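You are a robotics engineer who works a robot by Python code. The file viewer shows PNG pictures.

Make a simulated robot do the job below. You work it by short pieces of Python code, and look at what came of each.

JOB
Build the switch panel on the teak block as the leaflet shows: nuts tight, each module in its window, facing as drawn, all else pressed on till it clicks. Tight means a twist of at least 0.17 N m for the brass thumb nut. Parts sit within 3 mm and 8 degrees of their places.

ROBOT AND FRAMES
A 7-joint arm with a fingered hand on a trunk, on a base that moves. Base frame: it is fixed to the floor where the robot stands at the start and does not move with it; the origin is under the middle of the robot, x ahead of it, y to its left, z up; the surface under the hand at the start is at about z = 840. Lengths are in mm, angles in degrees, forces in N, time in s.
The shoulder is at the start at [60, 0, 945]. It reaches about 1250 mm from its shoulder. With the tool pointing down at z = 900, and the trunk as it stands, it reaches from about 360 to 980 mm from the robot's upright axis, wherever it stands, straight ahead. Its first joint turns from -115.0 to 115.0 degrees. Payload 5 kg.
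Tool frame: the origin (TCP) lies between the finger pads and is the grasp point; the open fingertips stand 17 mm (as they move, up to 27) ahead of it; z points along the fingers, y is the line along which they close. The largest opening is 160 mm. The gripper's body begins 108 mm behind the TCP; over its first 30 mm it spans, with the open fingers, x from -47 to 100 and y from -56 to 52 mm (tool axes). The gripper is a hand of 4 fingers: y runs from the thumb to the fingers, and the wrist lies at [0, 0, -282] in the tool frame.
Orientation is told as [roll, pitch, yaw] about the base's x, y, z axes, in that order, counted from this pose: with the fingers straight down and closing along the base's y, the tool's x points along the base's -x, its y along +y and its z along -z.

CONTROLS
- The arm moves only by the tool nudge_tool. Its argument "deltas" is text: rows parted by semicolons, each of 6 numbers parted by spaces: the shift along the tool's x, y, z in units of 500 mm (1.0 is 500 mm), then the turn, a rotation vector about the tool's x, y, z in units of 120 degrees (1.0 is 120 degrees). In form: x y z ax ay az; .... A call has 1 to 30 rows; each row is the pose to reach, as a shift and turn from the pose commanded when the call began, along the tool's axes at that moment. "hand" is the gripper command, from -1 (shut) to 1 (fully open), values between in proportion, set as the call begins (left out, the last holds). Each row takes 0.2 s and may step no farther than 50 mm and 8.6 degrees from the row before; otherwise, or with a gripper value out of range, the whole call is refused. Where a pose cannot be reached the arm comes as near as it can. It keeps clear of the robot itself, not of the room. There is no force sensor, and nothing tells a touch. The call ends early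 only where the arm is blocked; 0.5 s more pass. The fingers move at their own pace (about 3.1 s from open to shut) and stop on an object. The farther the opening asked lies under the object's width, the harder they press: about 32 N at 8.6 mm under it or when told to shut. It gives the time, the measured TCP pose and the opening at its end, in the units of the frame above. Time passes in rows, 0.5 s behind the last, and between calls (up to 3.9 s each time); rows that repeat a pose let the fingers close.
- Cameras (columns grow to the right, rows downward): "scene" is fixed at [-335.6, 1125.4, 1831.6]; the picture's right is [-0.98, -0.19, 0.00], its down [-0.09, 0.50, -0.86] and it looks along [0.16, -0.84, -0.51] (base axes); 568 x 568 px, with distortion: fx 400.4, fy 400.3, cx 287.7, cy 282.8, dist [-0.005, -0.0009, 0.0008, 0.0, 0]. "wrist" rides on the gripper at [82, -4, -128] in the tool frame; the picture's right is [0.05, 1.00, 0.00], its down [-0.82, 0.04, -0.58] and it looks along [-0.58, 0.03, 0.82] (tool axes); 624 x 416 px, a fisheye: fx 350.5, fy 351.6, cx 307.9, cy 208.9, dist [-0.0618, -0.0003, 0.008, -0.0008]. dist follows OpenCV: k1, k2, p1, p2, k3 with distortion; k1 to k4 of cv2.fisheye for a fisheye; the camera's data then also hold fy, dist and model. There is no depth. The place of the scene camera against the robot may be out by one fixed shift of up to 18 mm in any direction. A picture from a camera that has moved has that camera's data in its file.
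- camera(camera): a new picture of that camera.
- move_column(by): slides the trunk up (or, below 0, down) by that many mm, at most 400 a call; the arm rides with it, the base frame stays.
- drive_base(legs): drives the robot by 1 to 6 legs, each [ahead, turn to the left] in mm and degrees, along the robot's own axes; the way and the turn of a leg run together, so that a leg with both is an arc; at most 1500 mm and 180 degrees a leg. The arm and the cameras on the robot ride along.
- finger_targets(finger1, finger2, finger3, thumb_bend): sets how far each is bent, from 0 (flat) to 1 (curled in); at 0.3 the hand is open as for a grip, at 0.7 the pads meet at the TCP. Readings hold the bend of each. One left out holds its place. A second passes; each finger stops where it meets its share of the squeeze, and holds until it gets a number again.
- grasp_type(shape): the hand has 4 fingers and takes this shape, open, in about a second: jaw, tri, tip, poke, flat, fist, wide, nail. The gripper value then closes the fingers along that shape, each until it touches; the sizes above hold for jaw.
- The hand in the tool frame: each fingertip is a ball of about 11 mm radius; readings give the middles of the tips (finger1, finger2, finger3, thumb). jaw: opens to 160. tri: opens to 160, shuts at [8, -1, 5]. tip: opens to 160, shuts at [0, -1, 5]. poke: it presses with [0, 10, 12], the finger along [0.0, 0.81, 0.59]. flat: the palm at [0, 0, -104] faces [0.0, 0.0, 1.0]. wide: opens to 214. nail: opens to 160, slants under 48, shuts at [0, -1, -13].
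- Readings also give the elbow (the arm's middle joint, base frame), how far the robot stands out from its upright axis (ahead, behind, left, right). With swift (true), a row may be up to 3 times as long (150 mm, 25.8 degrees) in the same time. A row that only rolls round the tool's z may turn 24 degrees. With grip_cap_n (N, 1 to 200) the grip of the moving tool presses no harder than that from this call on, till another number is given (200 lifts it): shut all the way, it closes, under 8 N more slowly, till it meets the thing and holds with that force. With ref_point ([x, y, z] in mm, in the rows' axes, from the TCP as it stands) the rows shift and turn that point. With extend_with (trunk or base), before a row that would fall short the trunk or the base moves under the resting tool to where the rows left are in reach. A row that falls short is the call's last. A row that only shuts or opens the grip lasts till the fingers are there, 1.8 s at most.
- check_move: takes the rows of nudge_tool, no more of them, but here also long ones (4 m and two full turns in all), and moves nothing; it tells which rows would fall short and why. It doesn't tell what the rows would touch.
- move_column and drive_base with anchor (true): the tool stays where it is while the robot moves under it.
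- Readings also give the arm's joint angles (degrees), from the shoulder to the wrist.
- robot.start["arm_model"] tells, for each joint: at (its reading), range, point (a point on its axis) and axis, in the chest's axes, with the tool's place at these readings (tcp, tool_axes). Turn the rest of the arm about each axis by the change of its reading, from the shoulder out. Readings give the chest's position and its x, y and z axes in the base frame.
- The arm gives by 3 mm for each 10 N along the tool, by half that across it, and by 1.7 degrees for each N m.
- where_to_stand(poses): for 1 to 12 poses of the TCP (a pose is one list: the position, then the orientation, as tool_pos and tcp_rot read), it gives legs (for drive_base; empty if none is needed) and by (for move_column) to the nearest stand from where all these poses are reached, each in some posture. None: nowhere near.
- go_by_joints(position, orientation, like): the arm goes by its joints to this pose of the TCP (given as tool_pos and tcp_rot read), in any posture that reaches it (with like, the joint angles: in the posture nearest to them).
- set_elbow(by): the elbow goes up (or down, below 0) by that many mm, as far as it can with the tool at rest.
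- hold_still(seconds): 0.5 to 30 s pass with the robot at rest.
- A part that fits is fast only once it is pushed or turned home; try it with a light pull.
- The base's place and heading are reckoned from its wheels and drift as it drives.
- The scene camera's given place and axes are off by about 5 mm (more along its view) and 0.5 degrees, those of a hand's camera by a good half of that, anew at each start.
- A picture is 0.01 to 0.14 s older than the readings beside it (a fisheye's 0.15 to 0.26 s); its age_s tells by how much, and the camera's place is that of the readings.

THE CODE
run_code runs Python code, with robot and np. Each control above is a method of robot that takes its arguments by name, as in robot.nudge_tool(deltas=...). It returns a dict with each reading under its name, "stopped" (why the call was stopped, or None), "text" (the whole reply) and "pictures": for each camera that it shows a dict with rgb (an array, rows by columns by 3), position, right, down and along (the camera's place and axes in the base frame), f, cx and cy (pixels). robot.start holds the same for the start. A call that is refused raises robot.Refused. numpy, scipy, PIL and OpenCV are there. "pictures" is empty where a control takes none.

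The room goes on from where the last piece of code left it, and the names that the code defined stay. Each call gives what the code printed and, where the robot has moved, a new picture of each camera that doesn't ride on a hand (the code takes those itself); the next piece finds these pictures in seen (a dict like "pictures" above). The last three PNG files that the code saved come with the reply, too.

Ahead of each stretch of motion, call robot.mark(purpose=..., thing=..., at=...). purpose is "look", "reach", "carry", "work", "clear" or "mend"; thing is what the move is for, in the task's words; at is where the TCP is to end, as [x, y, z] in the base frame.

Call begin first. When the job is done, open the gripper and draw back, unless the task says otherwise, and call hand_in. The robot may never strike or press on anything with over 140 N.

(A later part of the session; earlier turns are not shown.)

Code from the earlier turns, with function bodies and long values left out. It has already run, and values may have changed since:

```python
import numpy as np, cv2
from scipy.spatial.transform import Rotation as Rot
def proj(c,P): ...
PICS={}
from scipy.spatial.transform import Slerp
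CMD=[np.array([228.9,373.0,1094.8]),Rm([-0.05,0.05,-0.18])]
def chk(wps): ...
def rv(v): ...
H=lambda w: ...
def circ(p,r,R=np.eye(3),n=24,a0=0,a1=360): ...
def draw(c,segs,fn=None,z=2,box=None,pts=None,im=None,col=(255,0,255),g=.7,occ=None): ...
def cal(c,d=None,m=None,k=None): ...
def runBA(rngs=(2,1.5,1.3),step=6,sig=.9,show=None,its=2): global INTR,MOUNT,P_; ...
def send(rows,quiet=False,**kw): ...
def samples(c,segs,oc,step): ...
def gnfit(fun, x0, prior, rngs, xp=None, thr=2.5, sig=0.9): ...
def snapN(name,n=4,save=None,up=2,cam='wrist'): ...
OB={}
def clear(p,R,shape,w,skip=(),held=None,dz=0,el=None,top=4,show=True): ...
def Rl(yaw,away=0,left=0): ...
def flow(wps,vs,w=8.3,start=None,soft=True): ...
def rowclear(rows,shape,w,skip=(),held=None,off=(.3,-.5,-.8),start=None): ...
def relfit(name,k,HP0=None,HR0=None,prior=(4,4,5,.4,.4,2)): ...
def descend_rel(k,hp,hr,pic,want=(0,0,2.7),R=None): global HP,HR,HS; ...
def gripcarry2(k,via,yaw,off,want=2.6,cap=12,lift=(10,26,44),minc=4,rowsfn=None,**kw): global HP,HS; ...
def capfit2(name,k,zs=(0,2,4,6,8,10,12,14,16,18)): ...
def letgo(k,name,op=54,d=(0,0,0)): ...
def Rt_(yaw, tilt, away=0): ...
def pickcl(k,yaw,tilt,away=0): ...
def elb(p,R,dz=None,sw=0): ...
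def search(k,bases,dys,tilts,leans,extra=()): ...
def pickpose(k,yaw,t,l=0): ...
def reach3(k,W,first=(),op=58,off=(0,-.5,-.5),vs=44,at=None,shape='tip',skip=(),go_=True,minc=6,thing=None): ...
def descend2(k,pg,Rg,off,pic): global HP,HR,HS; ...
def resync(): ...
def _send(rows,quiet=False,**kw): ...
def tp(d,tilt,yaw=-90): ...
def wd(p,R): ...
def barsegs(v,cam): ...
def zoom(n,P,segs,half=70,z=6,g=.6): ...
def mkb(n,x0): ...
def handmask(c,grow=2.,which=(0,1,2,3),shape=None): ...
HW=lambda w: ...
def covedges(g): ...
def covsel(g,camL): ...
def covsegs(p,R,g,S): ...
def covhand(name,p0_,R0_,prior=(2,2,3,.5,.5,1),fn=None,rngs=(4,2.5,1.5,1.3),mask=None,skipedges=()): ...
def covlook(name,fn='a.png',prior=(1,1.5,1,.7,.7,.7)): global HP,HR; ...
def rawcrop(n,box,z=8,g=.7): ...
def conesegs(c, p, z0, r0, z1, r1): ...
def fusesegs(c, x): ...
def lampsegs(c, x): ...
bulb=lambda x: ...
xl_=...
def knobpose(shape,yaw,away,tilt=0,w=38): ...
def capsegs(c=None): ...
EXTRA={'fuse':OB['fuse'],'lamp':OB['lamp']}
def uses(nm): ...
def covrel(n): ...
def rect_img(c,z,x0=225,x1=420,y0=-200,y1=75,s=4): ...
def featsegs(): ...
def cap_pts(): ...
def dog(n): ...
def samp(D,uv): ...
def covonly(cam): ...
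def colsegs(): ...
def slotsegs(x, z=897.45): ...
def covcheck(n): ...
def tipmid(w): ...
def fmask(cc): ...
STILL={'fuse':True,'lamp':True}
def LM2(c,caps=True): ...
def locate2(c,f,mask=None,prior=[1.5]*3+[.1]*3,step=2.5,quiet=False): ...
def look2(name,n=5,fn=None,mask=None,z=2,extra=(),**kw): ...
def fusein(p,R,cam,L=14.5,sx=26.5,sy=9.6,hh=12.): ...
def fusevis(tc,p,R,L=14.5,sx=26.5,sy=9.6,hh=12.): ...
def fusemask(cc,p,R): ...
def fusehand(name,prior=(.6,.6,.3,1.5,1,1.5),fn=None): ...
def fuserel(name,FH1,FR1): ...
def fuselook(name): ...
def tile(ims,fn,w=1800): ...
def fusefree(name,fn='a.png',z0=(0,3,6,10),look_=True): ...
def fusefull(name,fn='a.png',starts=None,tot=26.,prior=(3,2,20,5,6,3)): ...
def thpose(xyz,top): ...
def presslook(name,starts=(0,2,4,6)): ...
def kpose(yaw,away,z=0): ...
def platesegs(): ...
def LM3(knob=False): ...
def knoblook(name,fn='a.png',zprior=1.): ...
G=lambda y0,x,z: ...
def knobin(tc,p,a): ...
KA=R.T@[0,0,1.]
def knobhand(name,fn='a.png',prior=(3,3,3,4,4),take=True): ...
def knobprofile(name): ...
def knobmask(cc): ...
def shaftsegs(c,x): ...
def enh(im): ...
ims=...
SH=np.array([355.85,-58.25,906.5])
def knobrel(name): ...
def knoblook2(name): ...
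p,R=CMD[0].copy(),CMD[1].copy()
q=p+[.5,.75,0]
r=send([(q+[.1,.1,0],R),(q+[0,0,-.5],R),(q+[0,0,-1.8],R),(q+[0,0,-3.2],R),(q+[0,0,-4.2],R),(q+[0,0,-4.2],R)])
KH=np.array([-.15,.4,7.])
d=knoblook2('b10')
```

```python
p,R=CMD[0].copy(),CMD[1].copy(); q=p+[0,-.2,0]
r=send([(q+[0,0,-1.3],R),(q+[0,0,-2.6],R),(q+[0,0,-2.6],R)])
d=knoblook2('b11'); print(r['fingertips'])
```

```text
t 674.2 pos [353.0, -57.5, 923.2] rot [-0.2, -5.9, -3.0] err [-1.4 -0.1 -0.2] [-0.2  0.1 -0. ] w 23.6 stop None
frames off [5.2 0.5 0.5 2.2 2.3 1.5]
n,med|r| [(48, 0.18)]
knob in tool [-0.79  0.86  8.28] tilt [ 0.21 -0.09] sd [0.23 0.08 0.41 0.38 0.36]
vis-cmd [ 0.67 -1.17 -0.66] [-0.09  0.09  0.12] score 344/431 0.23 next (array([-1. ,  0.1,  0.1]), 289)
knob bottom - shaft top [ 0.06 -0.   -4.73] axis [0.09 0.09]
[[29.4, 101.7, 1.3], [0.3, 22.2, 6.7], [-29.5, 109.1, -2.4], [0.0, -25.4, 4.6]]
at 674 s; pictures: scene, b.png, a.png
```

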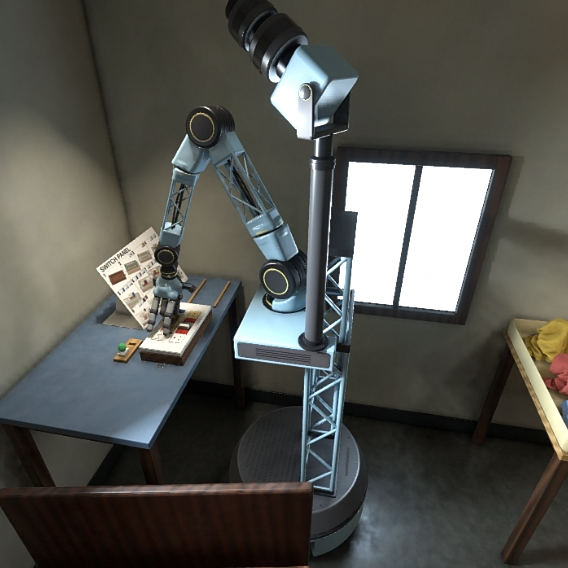

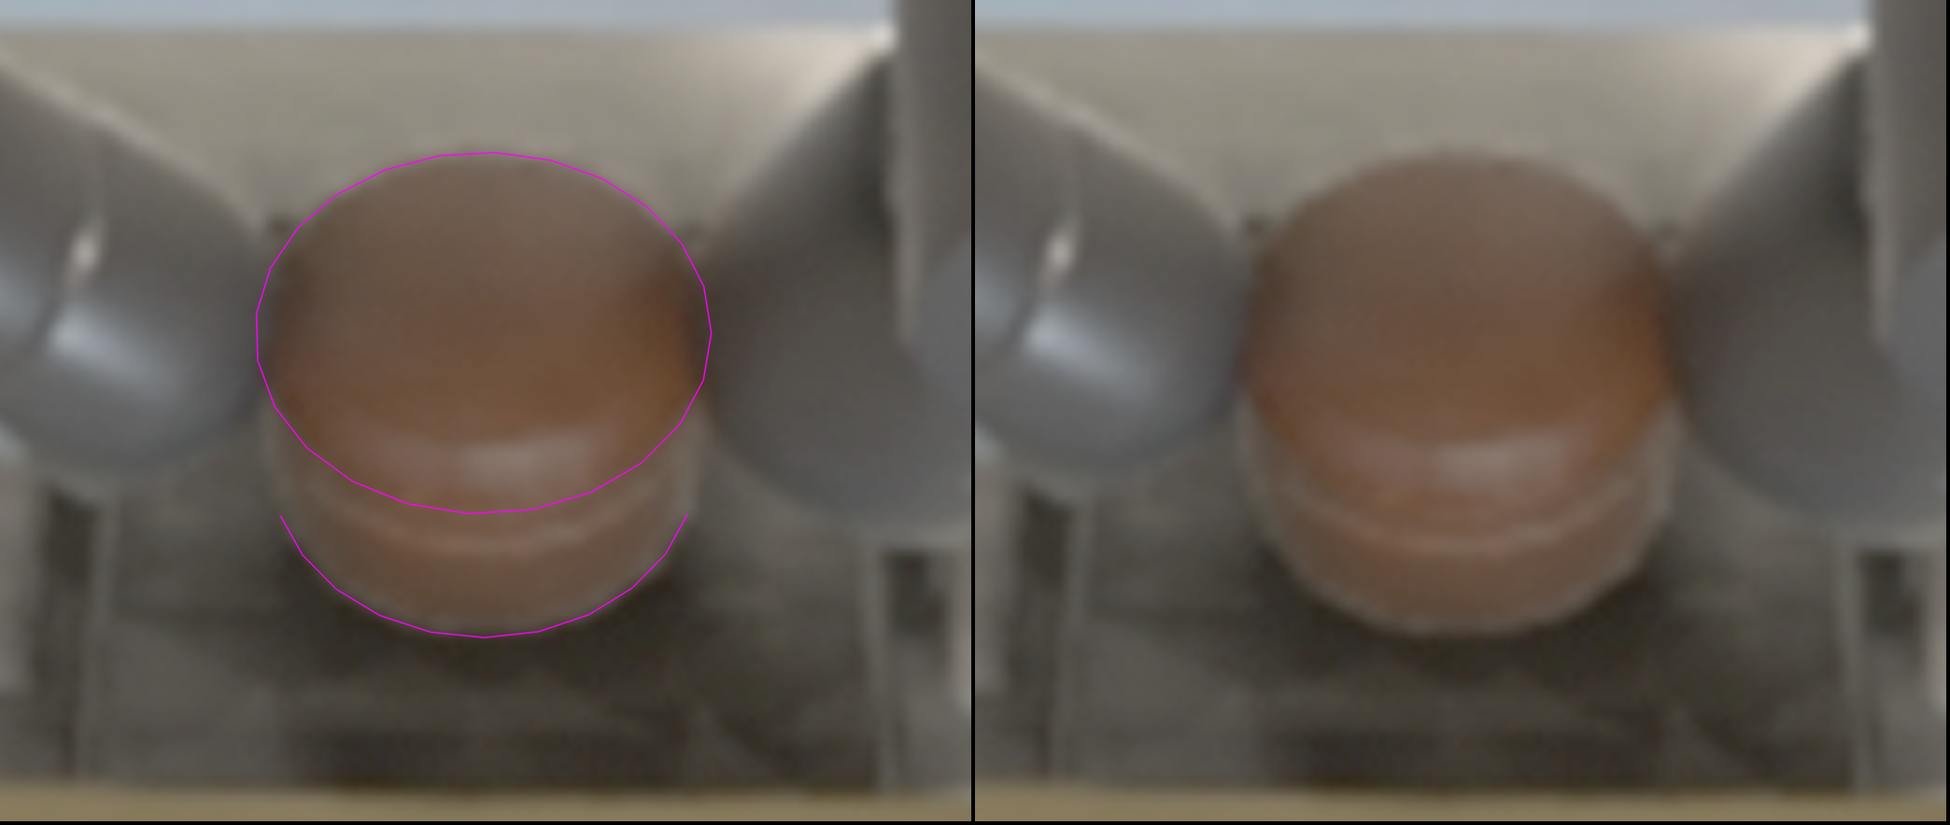

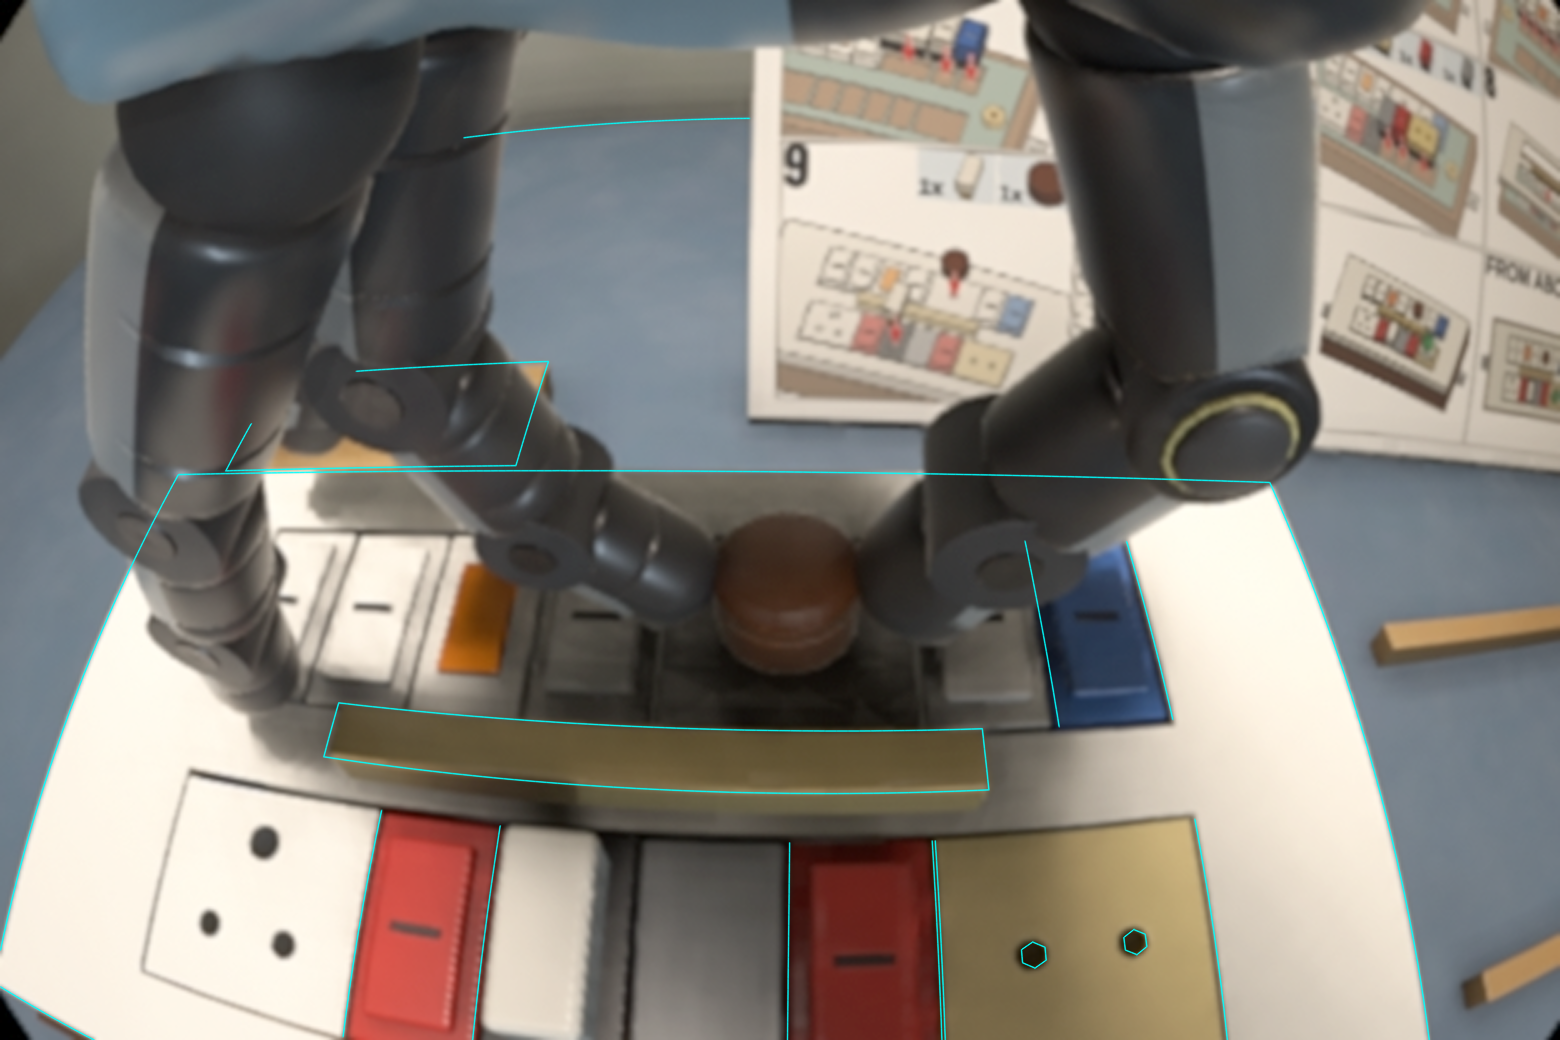

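```python
p,R=CMD[0].copy(),CMD[1].copy()
robot.mark(purpose='clear',thing='brown knob',at=[355,-58,926])
r=send([(p,R),(p,R),(p+[0,0,2.5],R)],hand=H(42)); print(r['fingertips'])
def knobfree(name,fn='b.png',z0=(0,2,4),take=True,fixed=True):
    if take: cc=snapN(name,8); cc['shape']='tip'
    cc=PICS[name]; EXTRA['knob']=(np.r_[SH[:2],907.],np.eye(3),np.array([15,15,11.])); c=locate2(cc,LM2(cc),mask=handmask(cc)); cc['mask']=handmask(cc,grow=.5); c=cal(cc); O=[]
    p0=np.array([355.85,-58.0,911.45]); up=np.array([0,0,1.])
    for z in z0:
        s=knobin(c,p0+[0,0,z],up); P,T=samples(c,s,None,1.); L=P-p0-[0,0,z]
        O.append(gnfit(lambda x:(c,p0+x[:3]+(L*[1+x[5],1+x[5],1])@rv([x[3],x[4],0]).T,T),np.r_[0,0,z,0,0,0],[.15,.5,20,1,1,.02],(3,2,1.5,1.3),thr=1.2,sig=.6))
    o=max(O,key=lambda o:o[2]); x=o[0]; print('knob top %.2f'%(p0[2]+x[2]),x,'score %.0f/%d'%o[2:4])
    s=knobin(c,p0+x[:3],rv([x[3],x[4],0])@up)
    if fn: tile([zoom(name,p0,s,half=85,z=9,g=.6),zoom(name,p0,[],half=85,z=9,g=.6)],fn,w=2100)
    return p0+x[:3]
kt=knobfree('b12')
```

```text
t 676.1 pos [353.0, -59.1, 926.5] rot [-0.2, -5.9, -3.0] err [-1.4 -1.7  0.6] [-0.2  0.1 -0. ] w 41.6 stop None
[[30.4, 124.3, -14.9], [-0.1, 31.1, 6.4], [-29.6, 124.6, -14.0], [-0.4, -34.5, 4.4]]
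frames off [7.3 2.9 7.5 0.5 0.6 0.5 7.2 9.4]
vis-cmd [ 1.   -1.31 -3.52] [-0.11  0.1   0.11] score 356/452 0.23 next (array([-0.5,  0.5,  0.7]), 318)
knob top 911.00 [-0.   -0.16 -0.45 -0.01  0.56 -0.  ] score 54/61
at 676 s; pictures: scene, b.png
```

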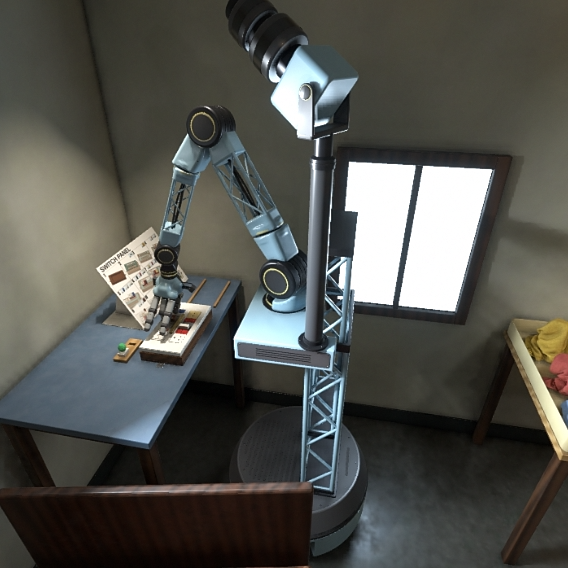

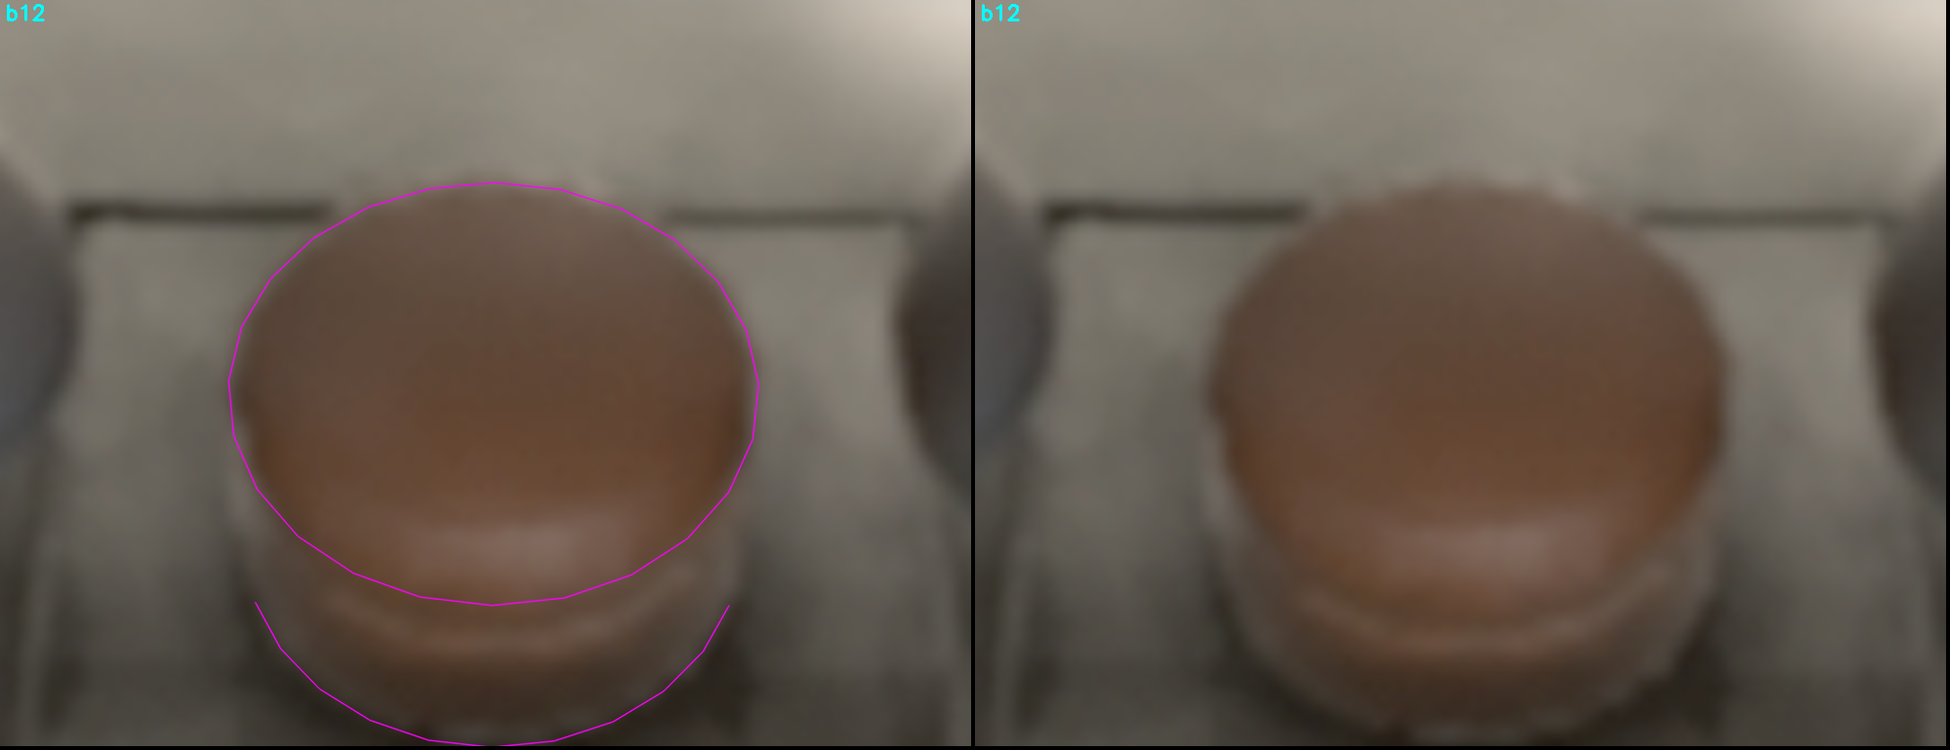

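```python
p,R=CMD[0].copy(),CMD[1].copy(); off=np.array([.7,-1.2,-1.8])
Rp=Rt_(-3,9.); TH=np.array([0,-34.,4.2]); KT=np.array([355.85,-58.15,912.])
OB['knob']=(np.array([355.85,-58.15,905.]),np.eye(3),np.array([14,14,7.]))
q=KT+[0,.8,16.1]-off-Rp@TH; sl_=Slerp([0,1],Rot.from_matrix([R,Rp])); Rm_=lambda u:sl_(u).as_matrix()
t0=p+R@TH; t1=q+Rp@TH
def thr(u,z,a): 
    t=np.r_[t0[:2]*(1-u)+t1[:2]*u,z]; return (t-Rm_(a)@TH,Rm_(a))
zt=t1[2]+5
rows=[thr(0,t0[2]+7,.1),thr(.03,zt-1,.35),thr(.4,zt+1,.7),thr(.9,zt+.5,1),thr(1,zt-1,1),thr(1,t1[2]+1,1)]
rowclear(rows[:5],'tip',42,off=off)
yv=Rp@[0,1,0]; yv[2]=0
rows+=[(q+yv*.17*z-[0,0,z],Rp) for z in(1.5,4.5,7.5,10,10)]
clear(q+off-[0,0,1],Rp,'tip',42,skip=('knob',),el=elb(q,Rp)); chk(rows)
robot.mark(purpose='work',thing='brown knob',at=[round(float(v)) for v in q+off])
r=send(rows); print(r['fingertips']); PRESS0=q.copy()
cc=snapN('b13',8); cc['shape']='tip'; c=locate2(cc,LM2(cc),mask=handmask(cc)); pt,Rt=cc['true']; print('thumb',pt+Rt@np.array(cc['fingertips'][3]),pt+Rt@TH)
tile([zoom('b13',KT,knobin(c,KT-[0,0,.55],np.array([0,0,1.])),half=100,z=8,g=.6),zoom('b13',KT,[],half=100,z=8,g=.6)],'b.png',w=2200)
```

```text
rows 5 least clearance 5.8 ('th', 'knob') at [358. -24. 942.]
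[358. -24. 937.] [ 9.  0. -3.] th/shaft 4 th/i_dim 15 th/cover 17 th/bar 21 el [ 140.  -36. 1627.]
every row is in reach
fingertips at the last pose, as now bent (base frame): [[333.0, 100.0, 964.0], [358.0, 10.0, 928.0], [393.0, 97.0, 963.0], [355.0, -54.0, 920.0]]
t 678.8 pos [356.9, -24.1, 938.1] rot [7.3, -0.2, -3.3] err [-0.1 -2.5  8.7] [-1.7 -0.1 -0.3] w 42.5 stop None
[[30.8, 124.2, -14.8], [-0.1, 31.1, 6.4], [-30.4, 124.9, -15.4], [-0.6, -31.8, 3.3]]
frames off [3.2 1.3 0.5 5.6 0.5 1.3 5.  1.5]
vis-cmd [ 0.63 -4.4   7.11] [-1.32 -0.14 -0.16] score 426/536 0.22 next (array([-0.4,  0.5,  1.3]), 350)
thumb [356.51 -57.05 928.95] [355.8  -59.08 927.76]
at 679 s; pictures: scene, b.png
```

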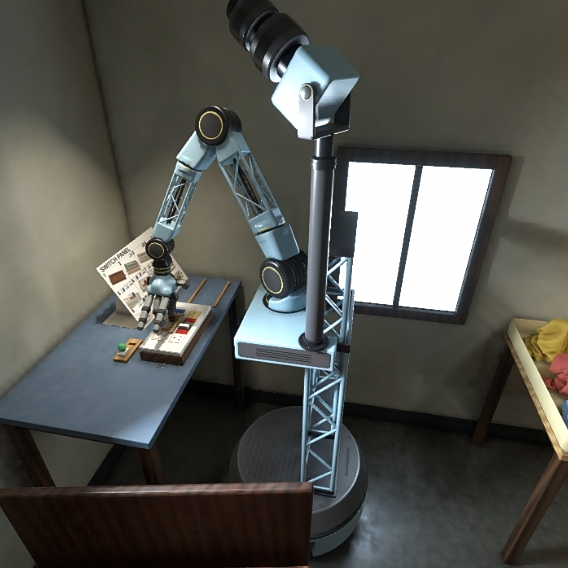

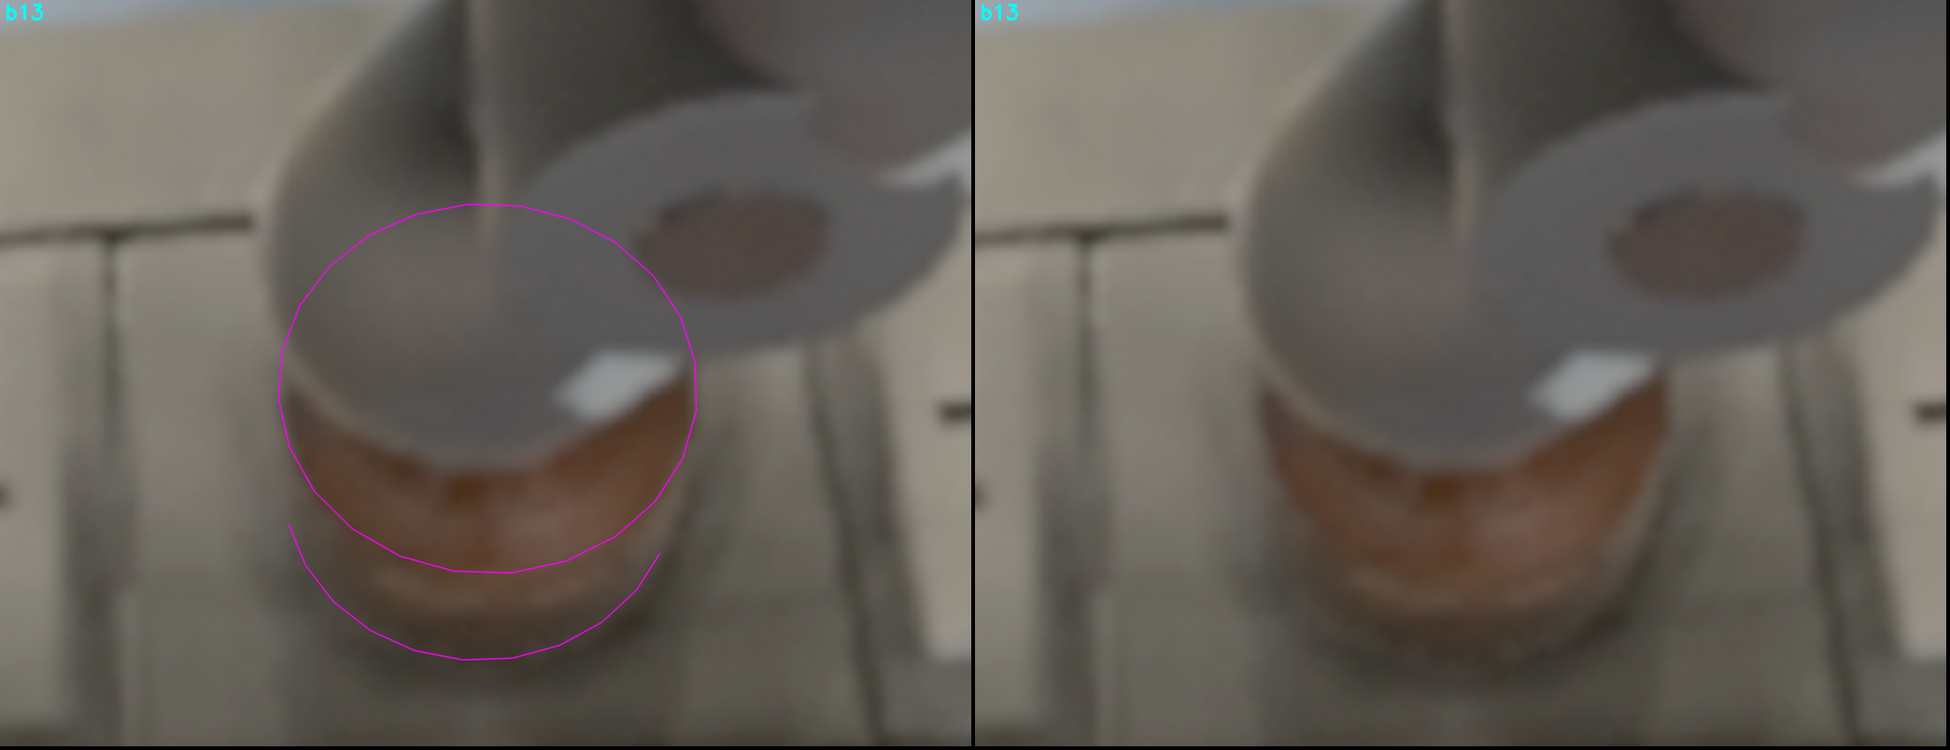

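```python
p,R=CMD[0].copy(),CMD[1].copy(); q=PRESS0; off=np.array([.7,-1.2,-1.8]); Rg=Rl(-3)
KT=np.array([355.85,-58.15,911.45]); g=np.r_[KT[:2],919.8]-Rg@[0,.4,0]-off
sl_=Slerp([0,1],Rot.from_matrix([R,Rg])); t0=q+R@TH; t1=g+Rg@[0,-31,4.2]
def thr(u,z,a):
    Ra=sl_(a).as_matrix(); t=np.r_[t0[:2]*(1-u)+t1[:2]*u,z]; return (t-Ra@[0,-34+3*a,4.2],Ra)
rows=[(q+yv*.17*5-[0,0,5],R),(q+[0,0,1],R),thr(0,t0[2]+6,0.),thr(.3,t0[2]+8,.3),thr(.8,t0[2]+7,.75),thr(1,t0[2]+4,1),(g+[0,0,10],Rg),(g+[0,0,6],Rg),(g+[0,0,4],Rg)]
rowclear(rows[3:],'tip',36,off=off,start=rows[2]); chk(rows)
robot.mark(purpose='work',thing='brown knob, light pull',at=[356,-58,920])
r=send(rows,hand=H(35)); print(r['fingertips'])
kt=knobfree('b14',z0=(-1,0,1,2)); print(PICS['b14']['true'][0])
```

```text
rows 6 least clearance 2.7 ('f2', 'knob') at [356. -59. 924.]
every row is in reach
fingertips at the last pose, as now bent (base frame): [[331.0, 68.0, 940.0], [356.0, -26.0, 920.0], [391.0, 66.0, 941.0], [353.0, -89.0, 923.0]]
t 681.1 pos [355.3, -58.1, 926.6] rot [0.2, 0.1, -3.1] err [ 0.2 -0.8  1. ] [ 0.2  0.1 -0.1] w 35.8 stop None
[[29.9, 124.0, -15.3], [0.4, 28.0, 5.9], [-30.4, 122.8, -13.3], [0.2, -30.3, 3.9]]
frames off [1.3 5.8 1.  3.1 5.2 5.  2.6 1.4]
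vis-cmd [ 1.79 -1.04 -1.32] [0.11 0.01 0.05] score 308/413 0.26 next (array([-0.6, -1.3,  0.9]), 262)
knob top 910.43 [ 0.    0.14 -1.02 -0.28  1.12 -0.01] score 50/62
[356.92 -58.39 924.28]
at 681 s; pictures: scene, b.png
```

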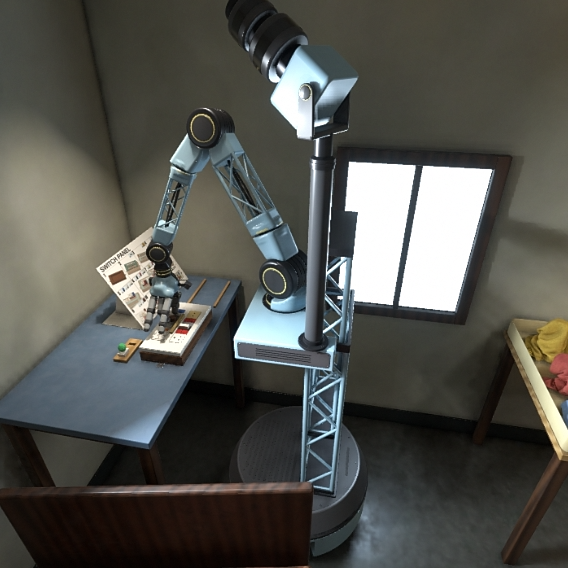

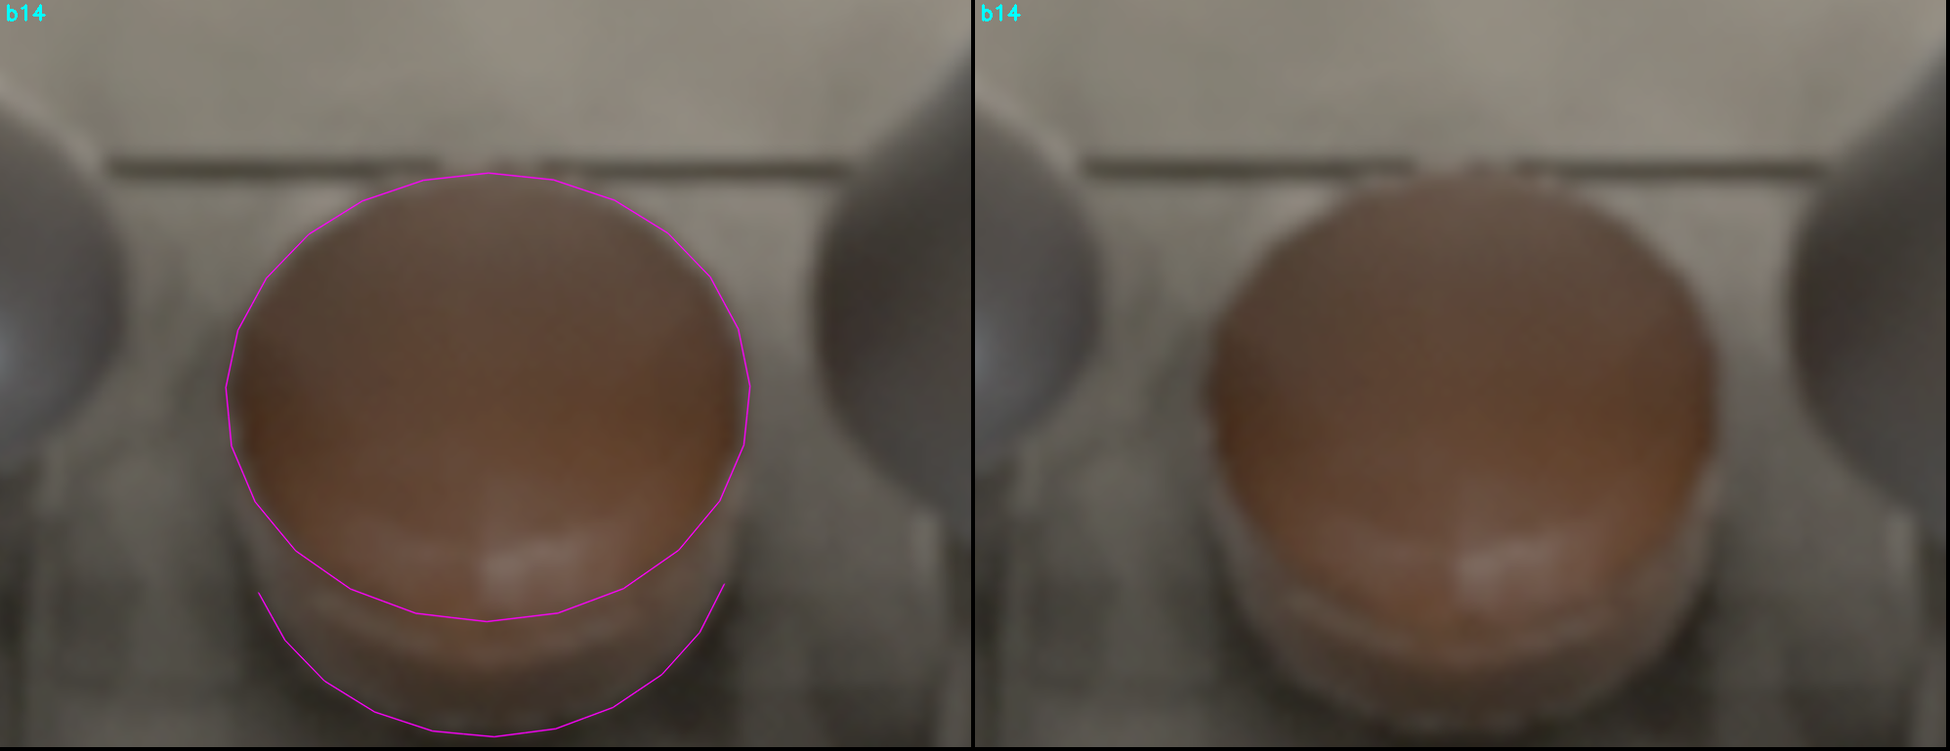

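```python
p,R=CMD[0].copy(),CMD[1].copy(); g=p+[-.9,-.2,-4.9]
r=send([(p*.4+g*.6,R),(g,R)])
r=send([(g,R),(g,R),(g,R),(g+[0,0,1.2],R),(g+[0,0,2.7],R),(g+[0,0,3.8],R),(g+[0,0,3.8],R)],hand=H(17),grip_cap_n=6); print(r['fingertips'])
kt=knobfree('b15',z0=(-1,0,1,2,3)); print(PICS['b15']['true'][0])
```

```text
t 681.8 pos [354.2, -57.9, 922.0] rot [0.1, 0.1, -3.1] err [-0.  -0.4  1.3] [ 0.1  0.1 -0.1] w 36.3 stop None
t 684.1 pos [355.3, -57.6, 924.4] rot [0.2, 0.1, -3.1] err [ 1.1 -0.1 -0.1] [ 0.2  0.1 -0.1] w 23.5 stop None
[[29.8, 100.3, 2.0], [0.7, 20.2, 5.6], [-30.2, 110.3, -2.3], [0.1, -22.9, 3.2]]
frames off [1.1 1.9 3.6 2.  5.8 4.6 1.4 4.6]
vis-cmd [ 1.69 -0.66 -1.02] [ 0.01  0.01 -0.  ] score 300/363 0.18 next (array([-0.4, -1.4,  0.7]), 257)
knob top 909.96 [ 0.01  0.31 -1.49 -0.32  0.68 -0.02] score 36/45
[355.92 -58.21 923.48]
at 684 s; pictures: scene, b.png
```

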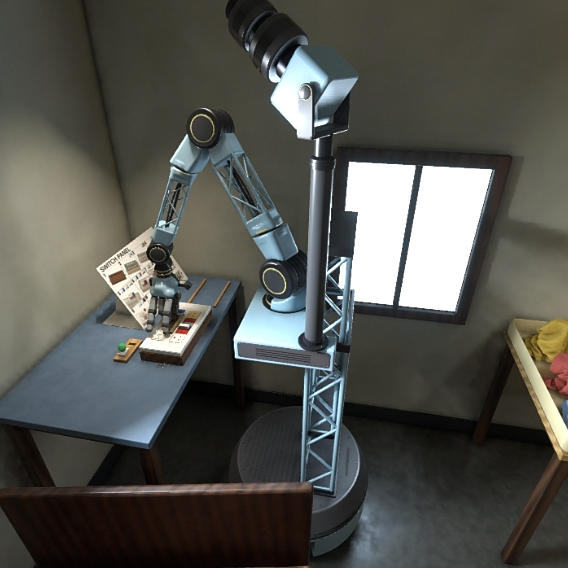

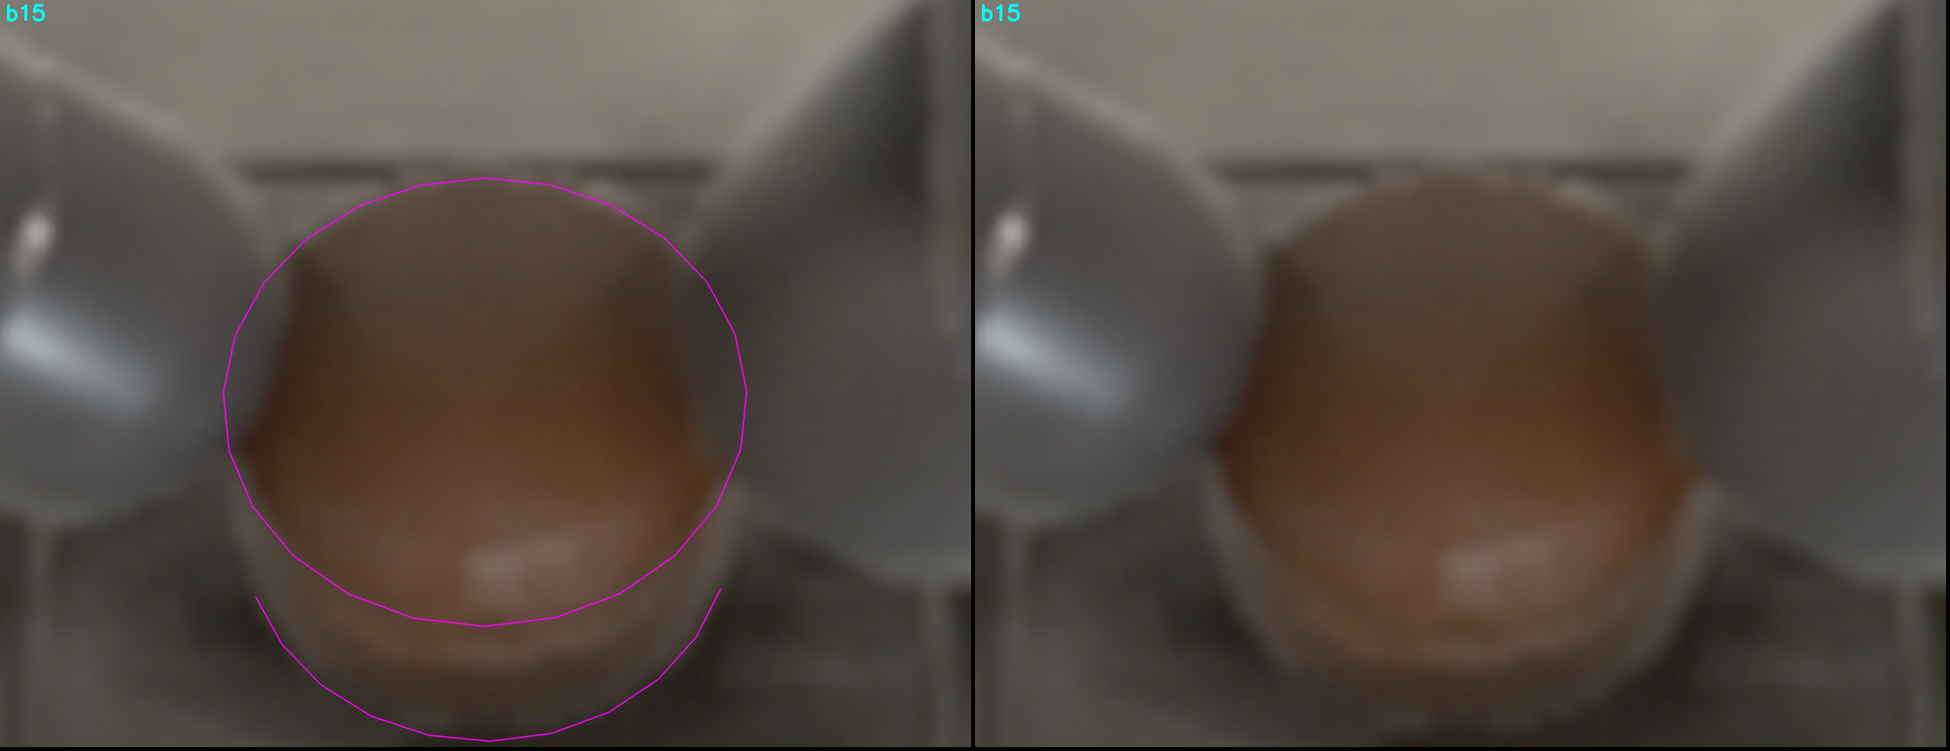

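```python
p,R=CMD[0].copy(),CMD[1].copy(); g=p+[0,.6,-6.4]
r=send([(p,R),(p+[0,.5,-2.5],R),(g+[0,0,1],R),(g,R)],hand=H(31)); print(r['fingertips'])
kt=knobfree('b16',z0=(-1,0,1),fn=None); pa=PICS['b16']['true'][0]; print(pa)
g=g+[0,-.4,0]
r=send([(g,R),(g,R),(g,R),(g+[0,0,1.2],R),(g+[0,0,2.7],R),(g+[0,0,3.8],R),(g+[0,0,3.8],R)],hand=H(17),grip_cap_n=6); print(r['fingertips'])
kt=knobfree('b17',z0=(-1,0,1,2,3)); print(PICS['b17']['true'][0])
```

```text
t 686.2 pos [353.5, -57.4, 921.5] rot [-0.4, 0.1, -3.1] err [-0.7 -0.5  3.4] [-0.4  0.1 -0.1] w 31.5 stop None
[[29.8, 124.7, -15.7], [-0.3, 26.1, 6.6], [-30.0, 124.1, -14.4], [0.4, -27.6, 4.4]]
frames off [9.9 4.7 0.6 5.9 5.  0.7 3.9 7.6]
vis-cmd [ 1.32 -1.11  1.37] [-0.39  0.07  0.05] score 312/371 0.13 next (array([-0.5, -1.6,  0.7]), 236)
knob top 910.54 [ 0.01  0.48 -0.91 -0.26  1.38 -0.01] score 50/63
[355.55 -58.06 919.47]
t 688.3 pos [353.4, -57.8, 921.8] rot [0.0, 0.0, -3.1] err [-0.8 -0.5 -0.1] [ 0.   0.  -0.1] w 24.5 stop None
[[30.4, 97.9, 3.7], [-0.5, 22.1, 5.5], [-29.6, 99.1, 3.1], [0.3, -25.5, 3.9]]
frames off [6.4 5.9 0.8 8.1 1.2 0.6 2.4 3.5]
vis-cmd [ 1.13 -1.02 -2.35] [-0.08  0.14 -0.03] score 299/362 0.16 next (array([-0.4, -1.5,  0.6]), 239)
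knob top 910.33 [ 0.    0.38 -1.12  0.07  1.57 -0.01] score 40/52
[355.36 -58.37 919.55]
at 688 s; pictures: scene, b.png
```

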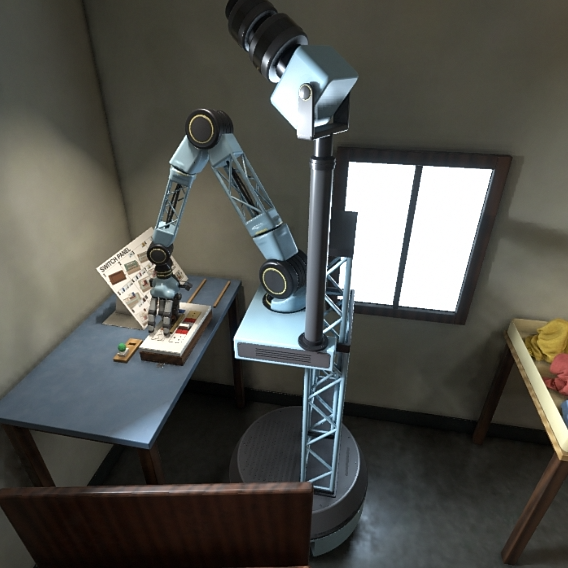

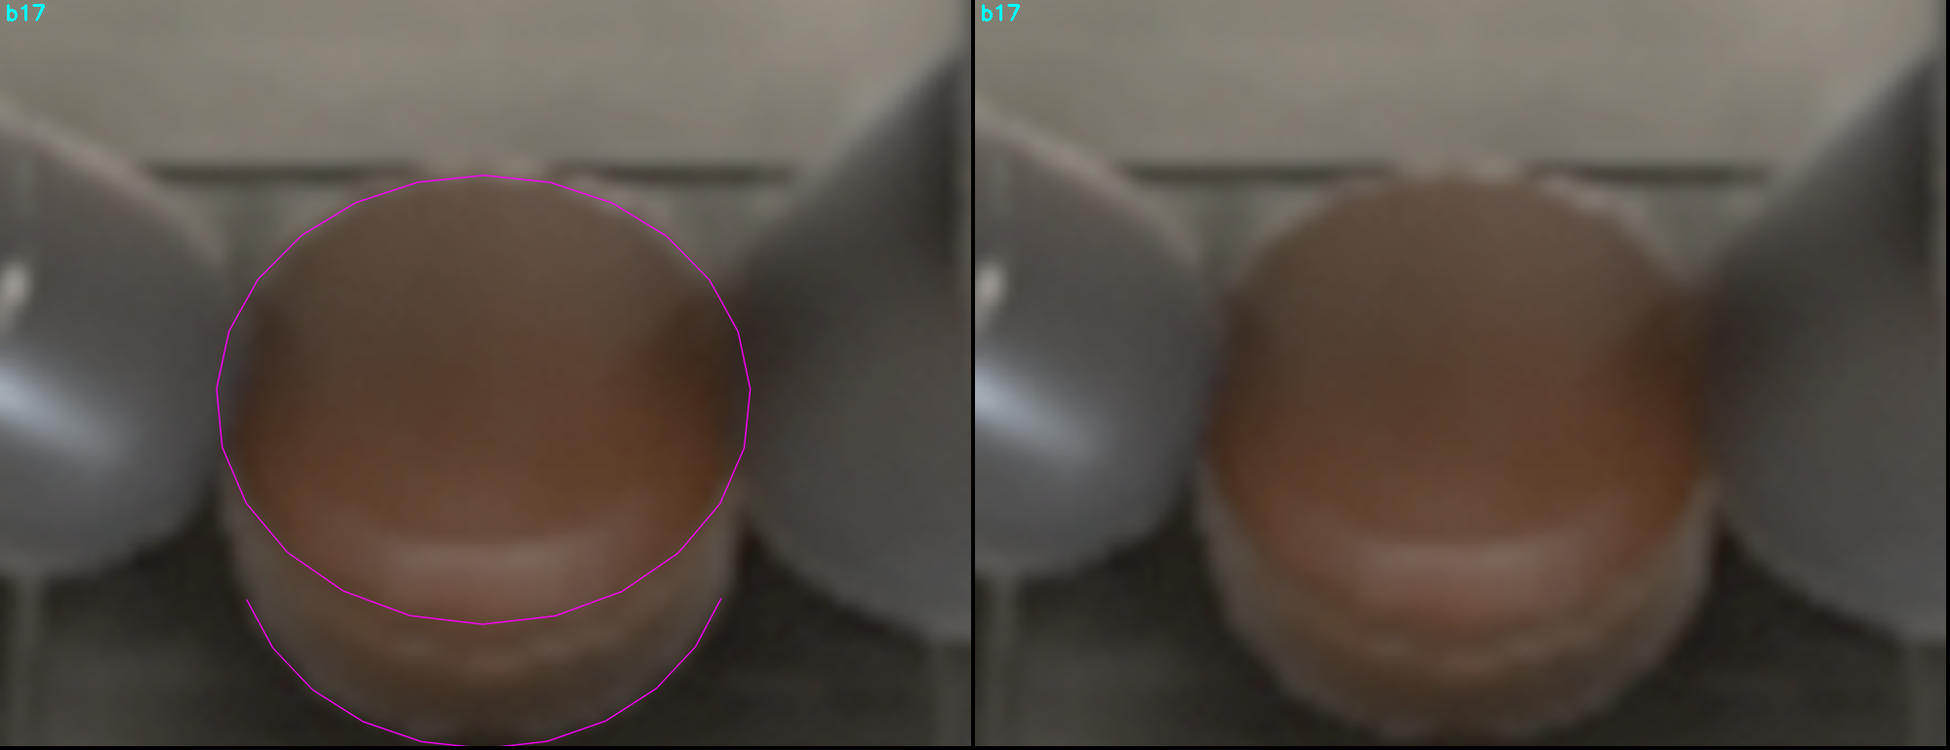

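```python
p,R=CMD[0].copy(),CMD[1].copy()
r=send([(p+[0,0,1.3],R),(p+[0,0,2.6],R),(p+[0,0,2.6],R)]); print(r['fingertips'])
kt=knobfree('b18',z0=(-1,0,1,2,3)); print(PICS['b18']['true'][0])
```

```text
t 689.4 pos [353.4, -58.1, 925.7] rot [0.1, 0.0, -3.1] err [-0.8 -0.8  1.2] [ 0.1 -0.  -0.1] w 22.9 stop None
[[30.3, 99.1, 2.2], [0.4, 19.9, 5.5], [-30.5, 100.2, 1.5], [0.3, -22.7, 2.8]]
vis-cmd [ 1.23 -0.97 -0.71] [ 0.07 -0.05  0.03] score 305/388 0.22 next (array([-0.5, -1.1,  0.9]), 247)
knob top 911.37 [-0.02  0.1  -0.08 -0.12  0.56  0.02] score 33/43
[355.46 -58.32 923.79]
at 689 s; pictures: scene, b.png
```

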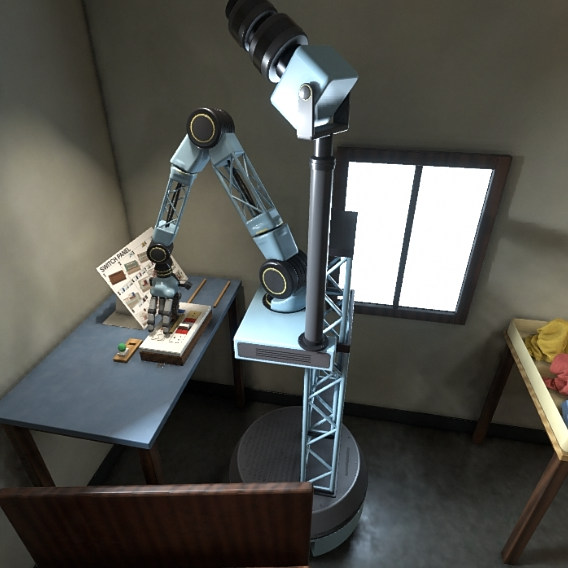

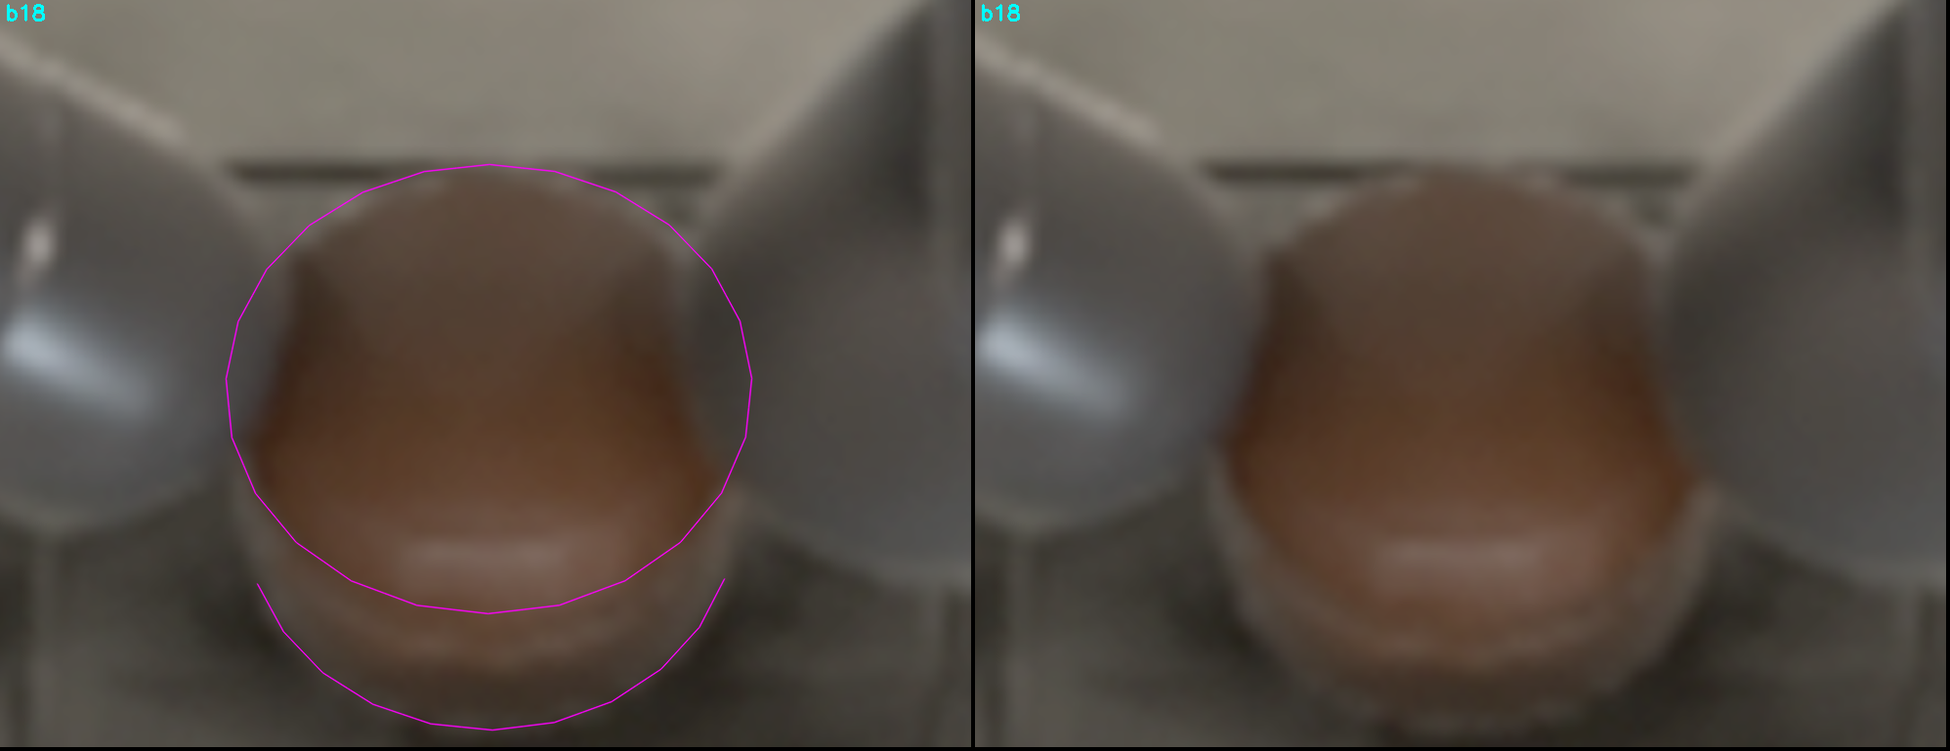

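```python
p,R=CMD[0].copy(),CMD[1].copy(); off=np.array([.5,-.5,-1.2])
OB['knob']=(np.array([355.85,-58.15,904.5]),np.eye(3),np.array([14,14,7.])); EXTRA['knob']=OB['knob']
LP=np.array([472.4,118.0,867.]); RL=Rt_(-90,2.)
first=[(p,R),(p+[0,0,4],R),(p+[0,1,12],R)]
W=[(np.array([362,-44,946.]),Rl(-11)),(np.array([405,28,948.]),Rl(-45)),(np.array([456,100,944.]),Rt_(-82,1.5)),(np.array([471.5,118,928.]),RL)]
rows=flow([(q-off,Rq) for q,Rq in W],[16,22,22,14],start=first[-1]); print(len(rows))
cl=rowclear(rows,'tip',42,off=off,start=first[-1]); chk(first+rows); assert cl>6
robot.mark(purpose='reach',thing='green lamp plug',at=[472,118,870])
r=send(first+rows,hand=H(42)); print(r['fingertips'])
c=look2('c1'); s,oc=LM2(PICS['c1'])(P_); im=draw(c,s,None,g=.7,occ=oc,col=(0,255,255),z=2.5); draw(c,lampsegs(c,xl_),'a.png',im=im,z=2.5)
tile([zoom('c1',(472,118,875),lampsegs(c,xl_),half=100,z=8,g=.7),zoom('c1',(472,118,875),[],half=100,z=8,g=.7)],'b.png',w=2200)
```

```text
14
rows 14 least clearance 13.0 ('th', 'knob') at [356. -55. 937.]
every row is in reach
fingertips at the last pose, as now bent (base frame): [[570.0, 149.0, 931.0], [491.0, 119.0, 924.0], [571.0, 89.0, 931.0], [448.0, 119.0, 925.0]]
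t 694.1 pos [472.5, 118.8, 930.1] rot [1.8, -0.1, -90.0] err [1.5 0.3 0.9] [-0.1  0.2 -0. ] w 44.2 stop None
[[30.3, 124.8, -13.6], [0.5, 31.9, 5.8], [-29.7, 121.7, -11.6], [0.5, -33.9, 2.6]]
vis-cmd [ 0.94  1.05 -1.49] [ 0.1  -0.02  0.27] score 268/339 0.27 next (array([ 0. , -3.8, -0.1]), 257)
true [471.94 119.55 927.71] [  2.02   0.1  -89.73]
at 694 s; pictures: scene, a.png, b.png
```

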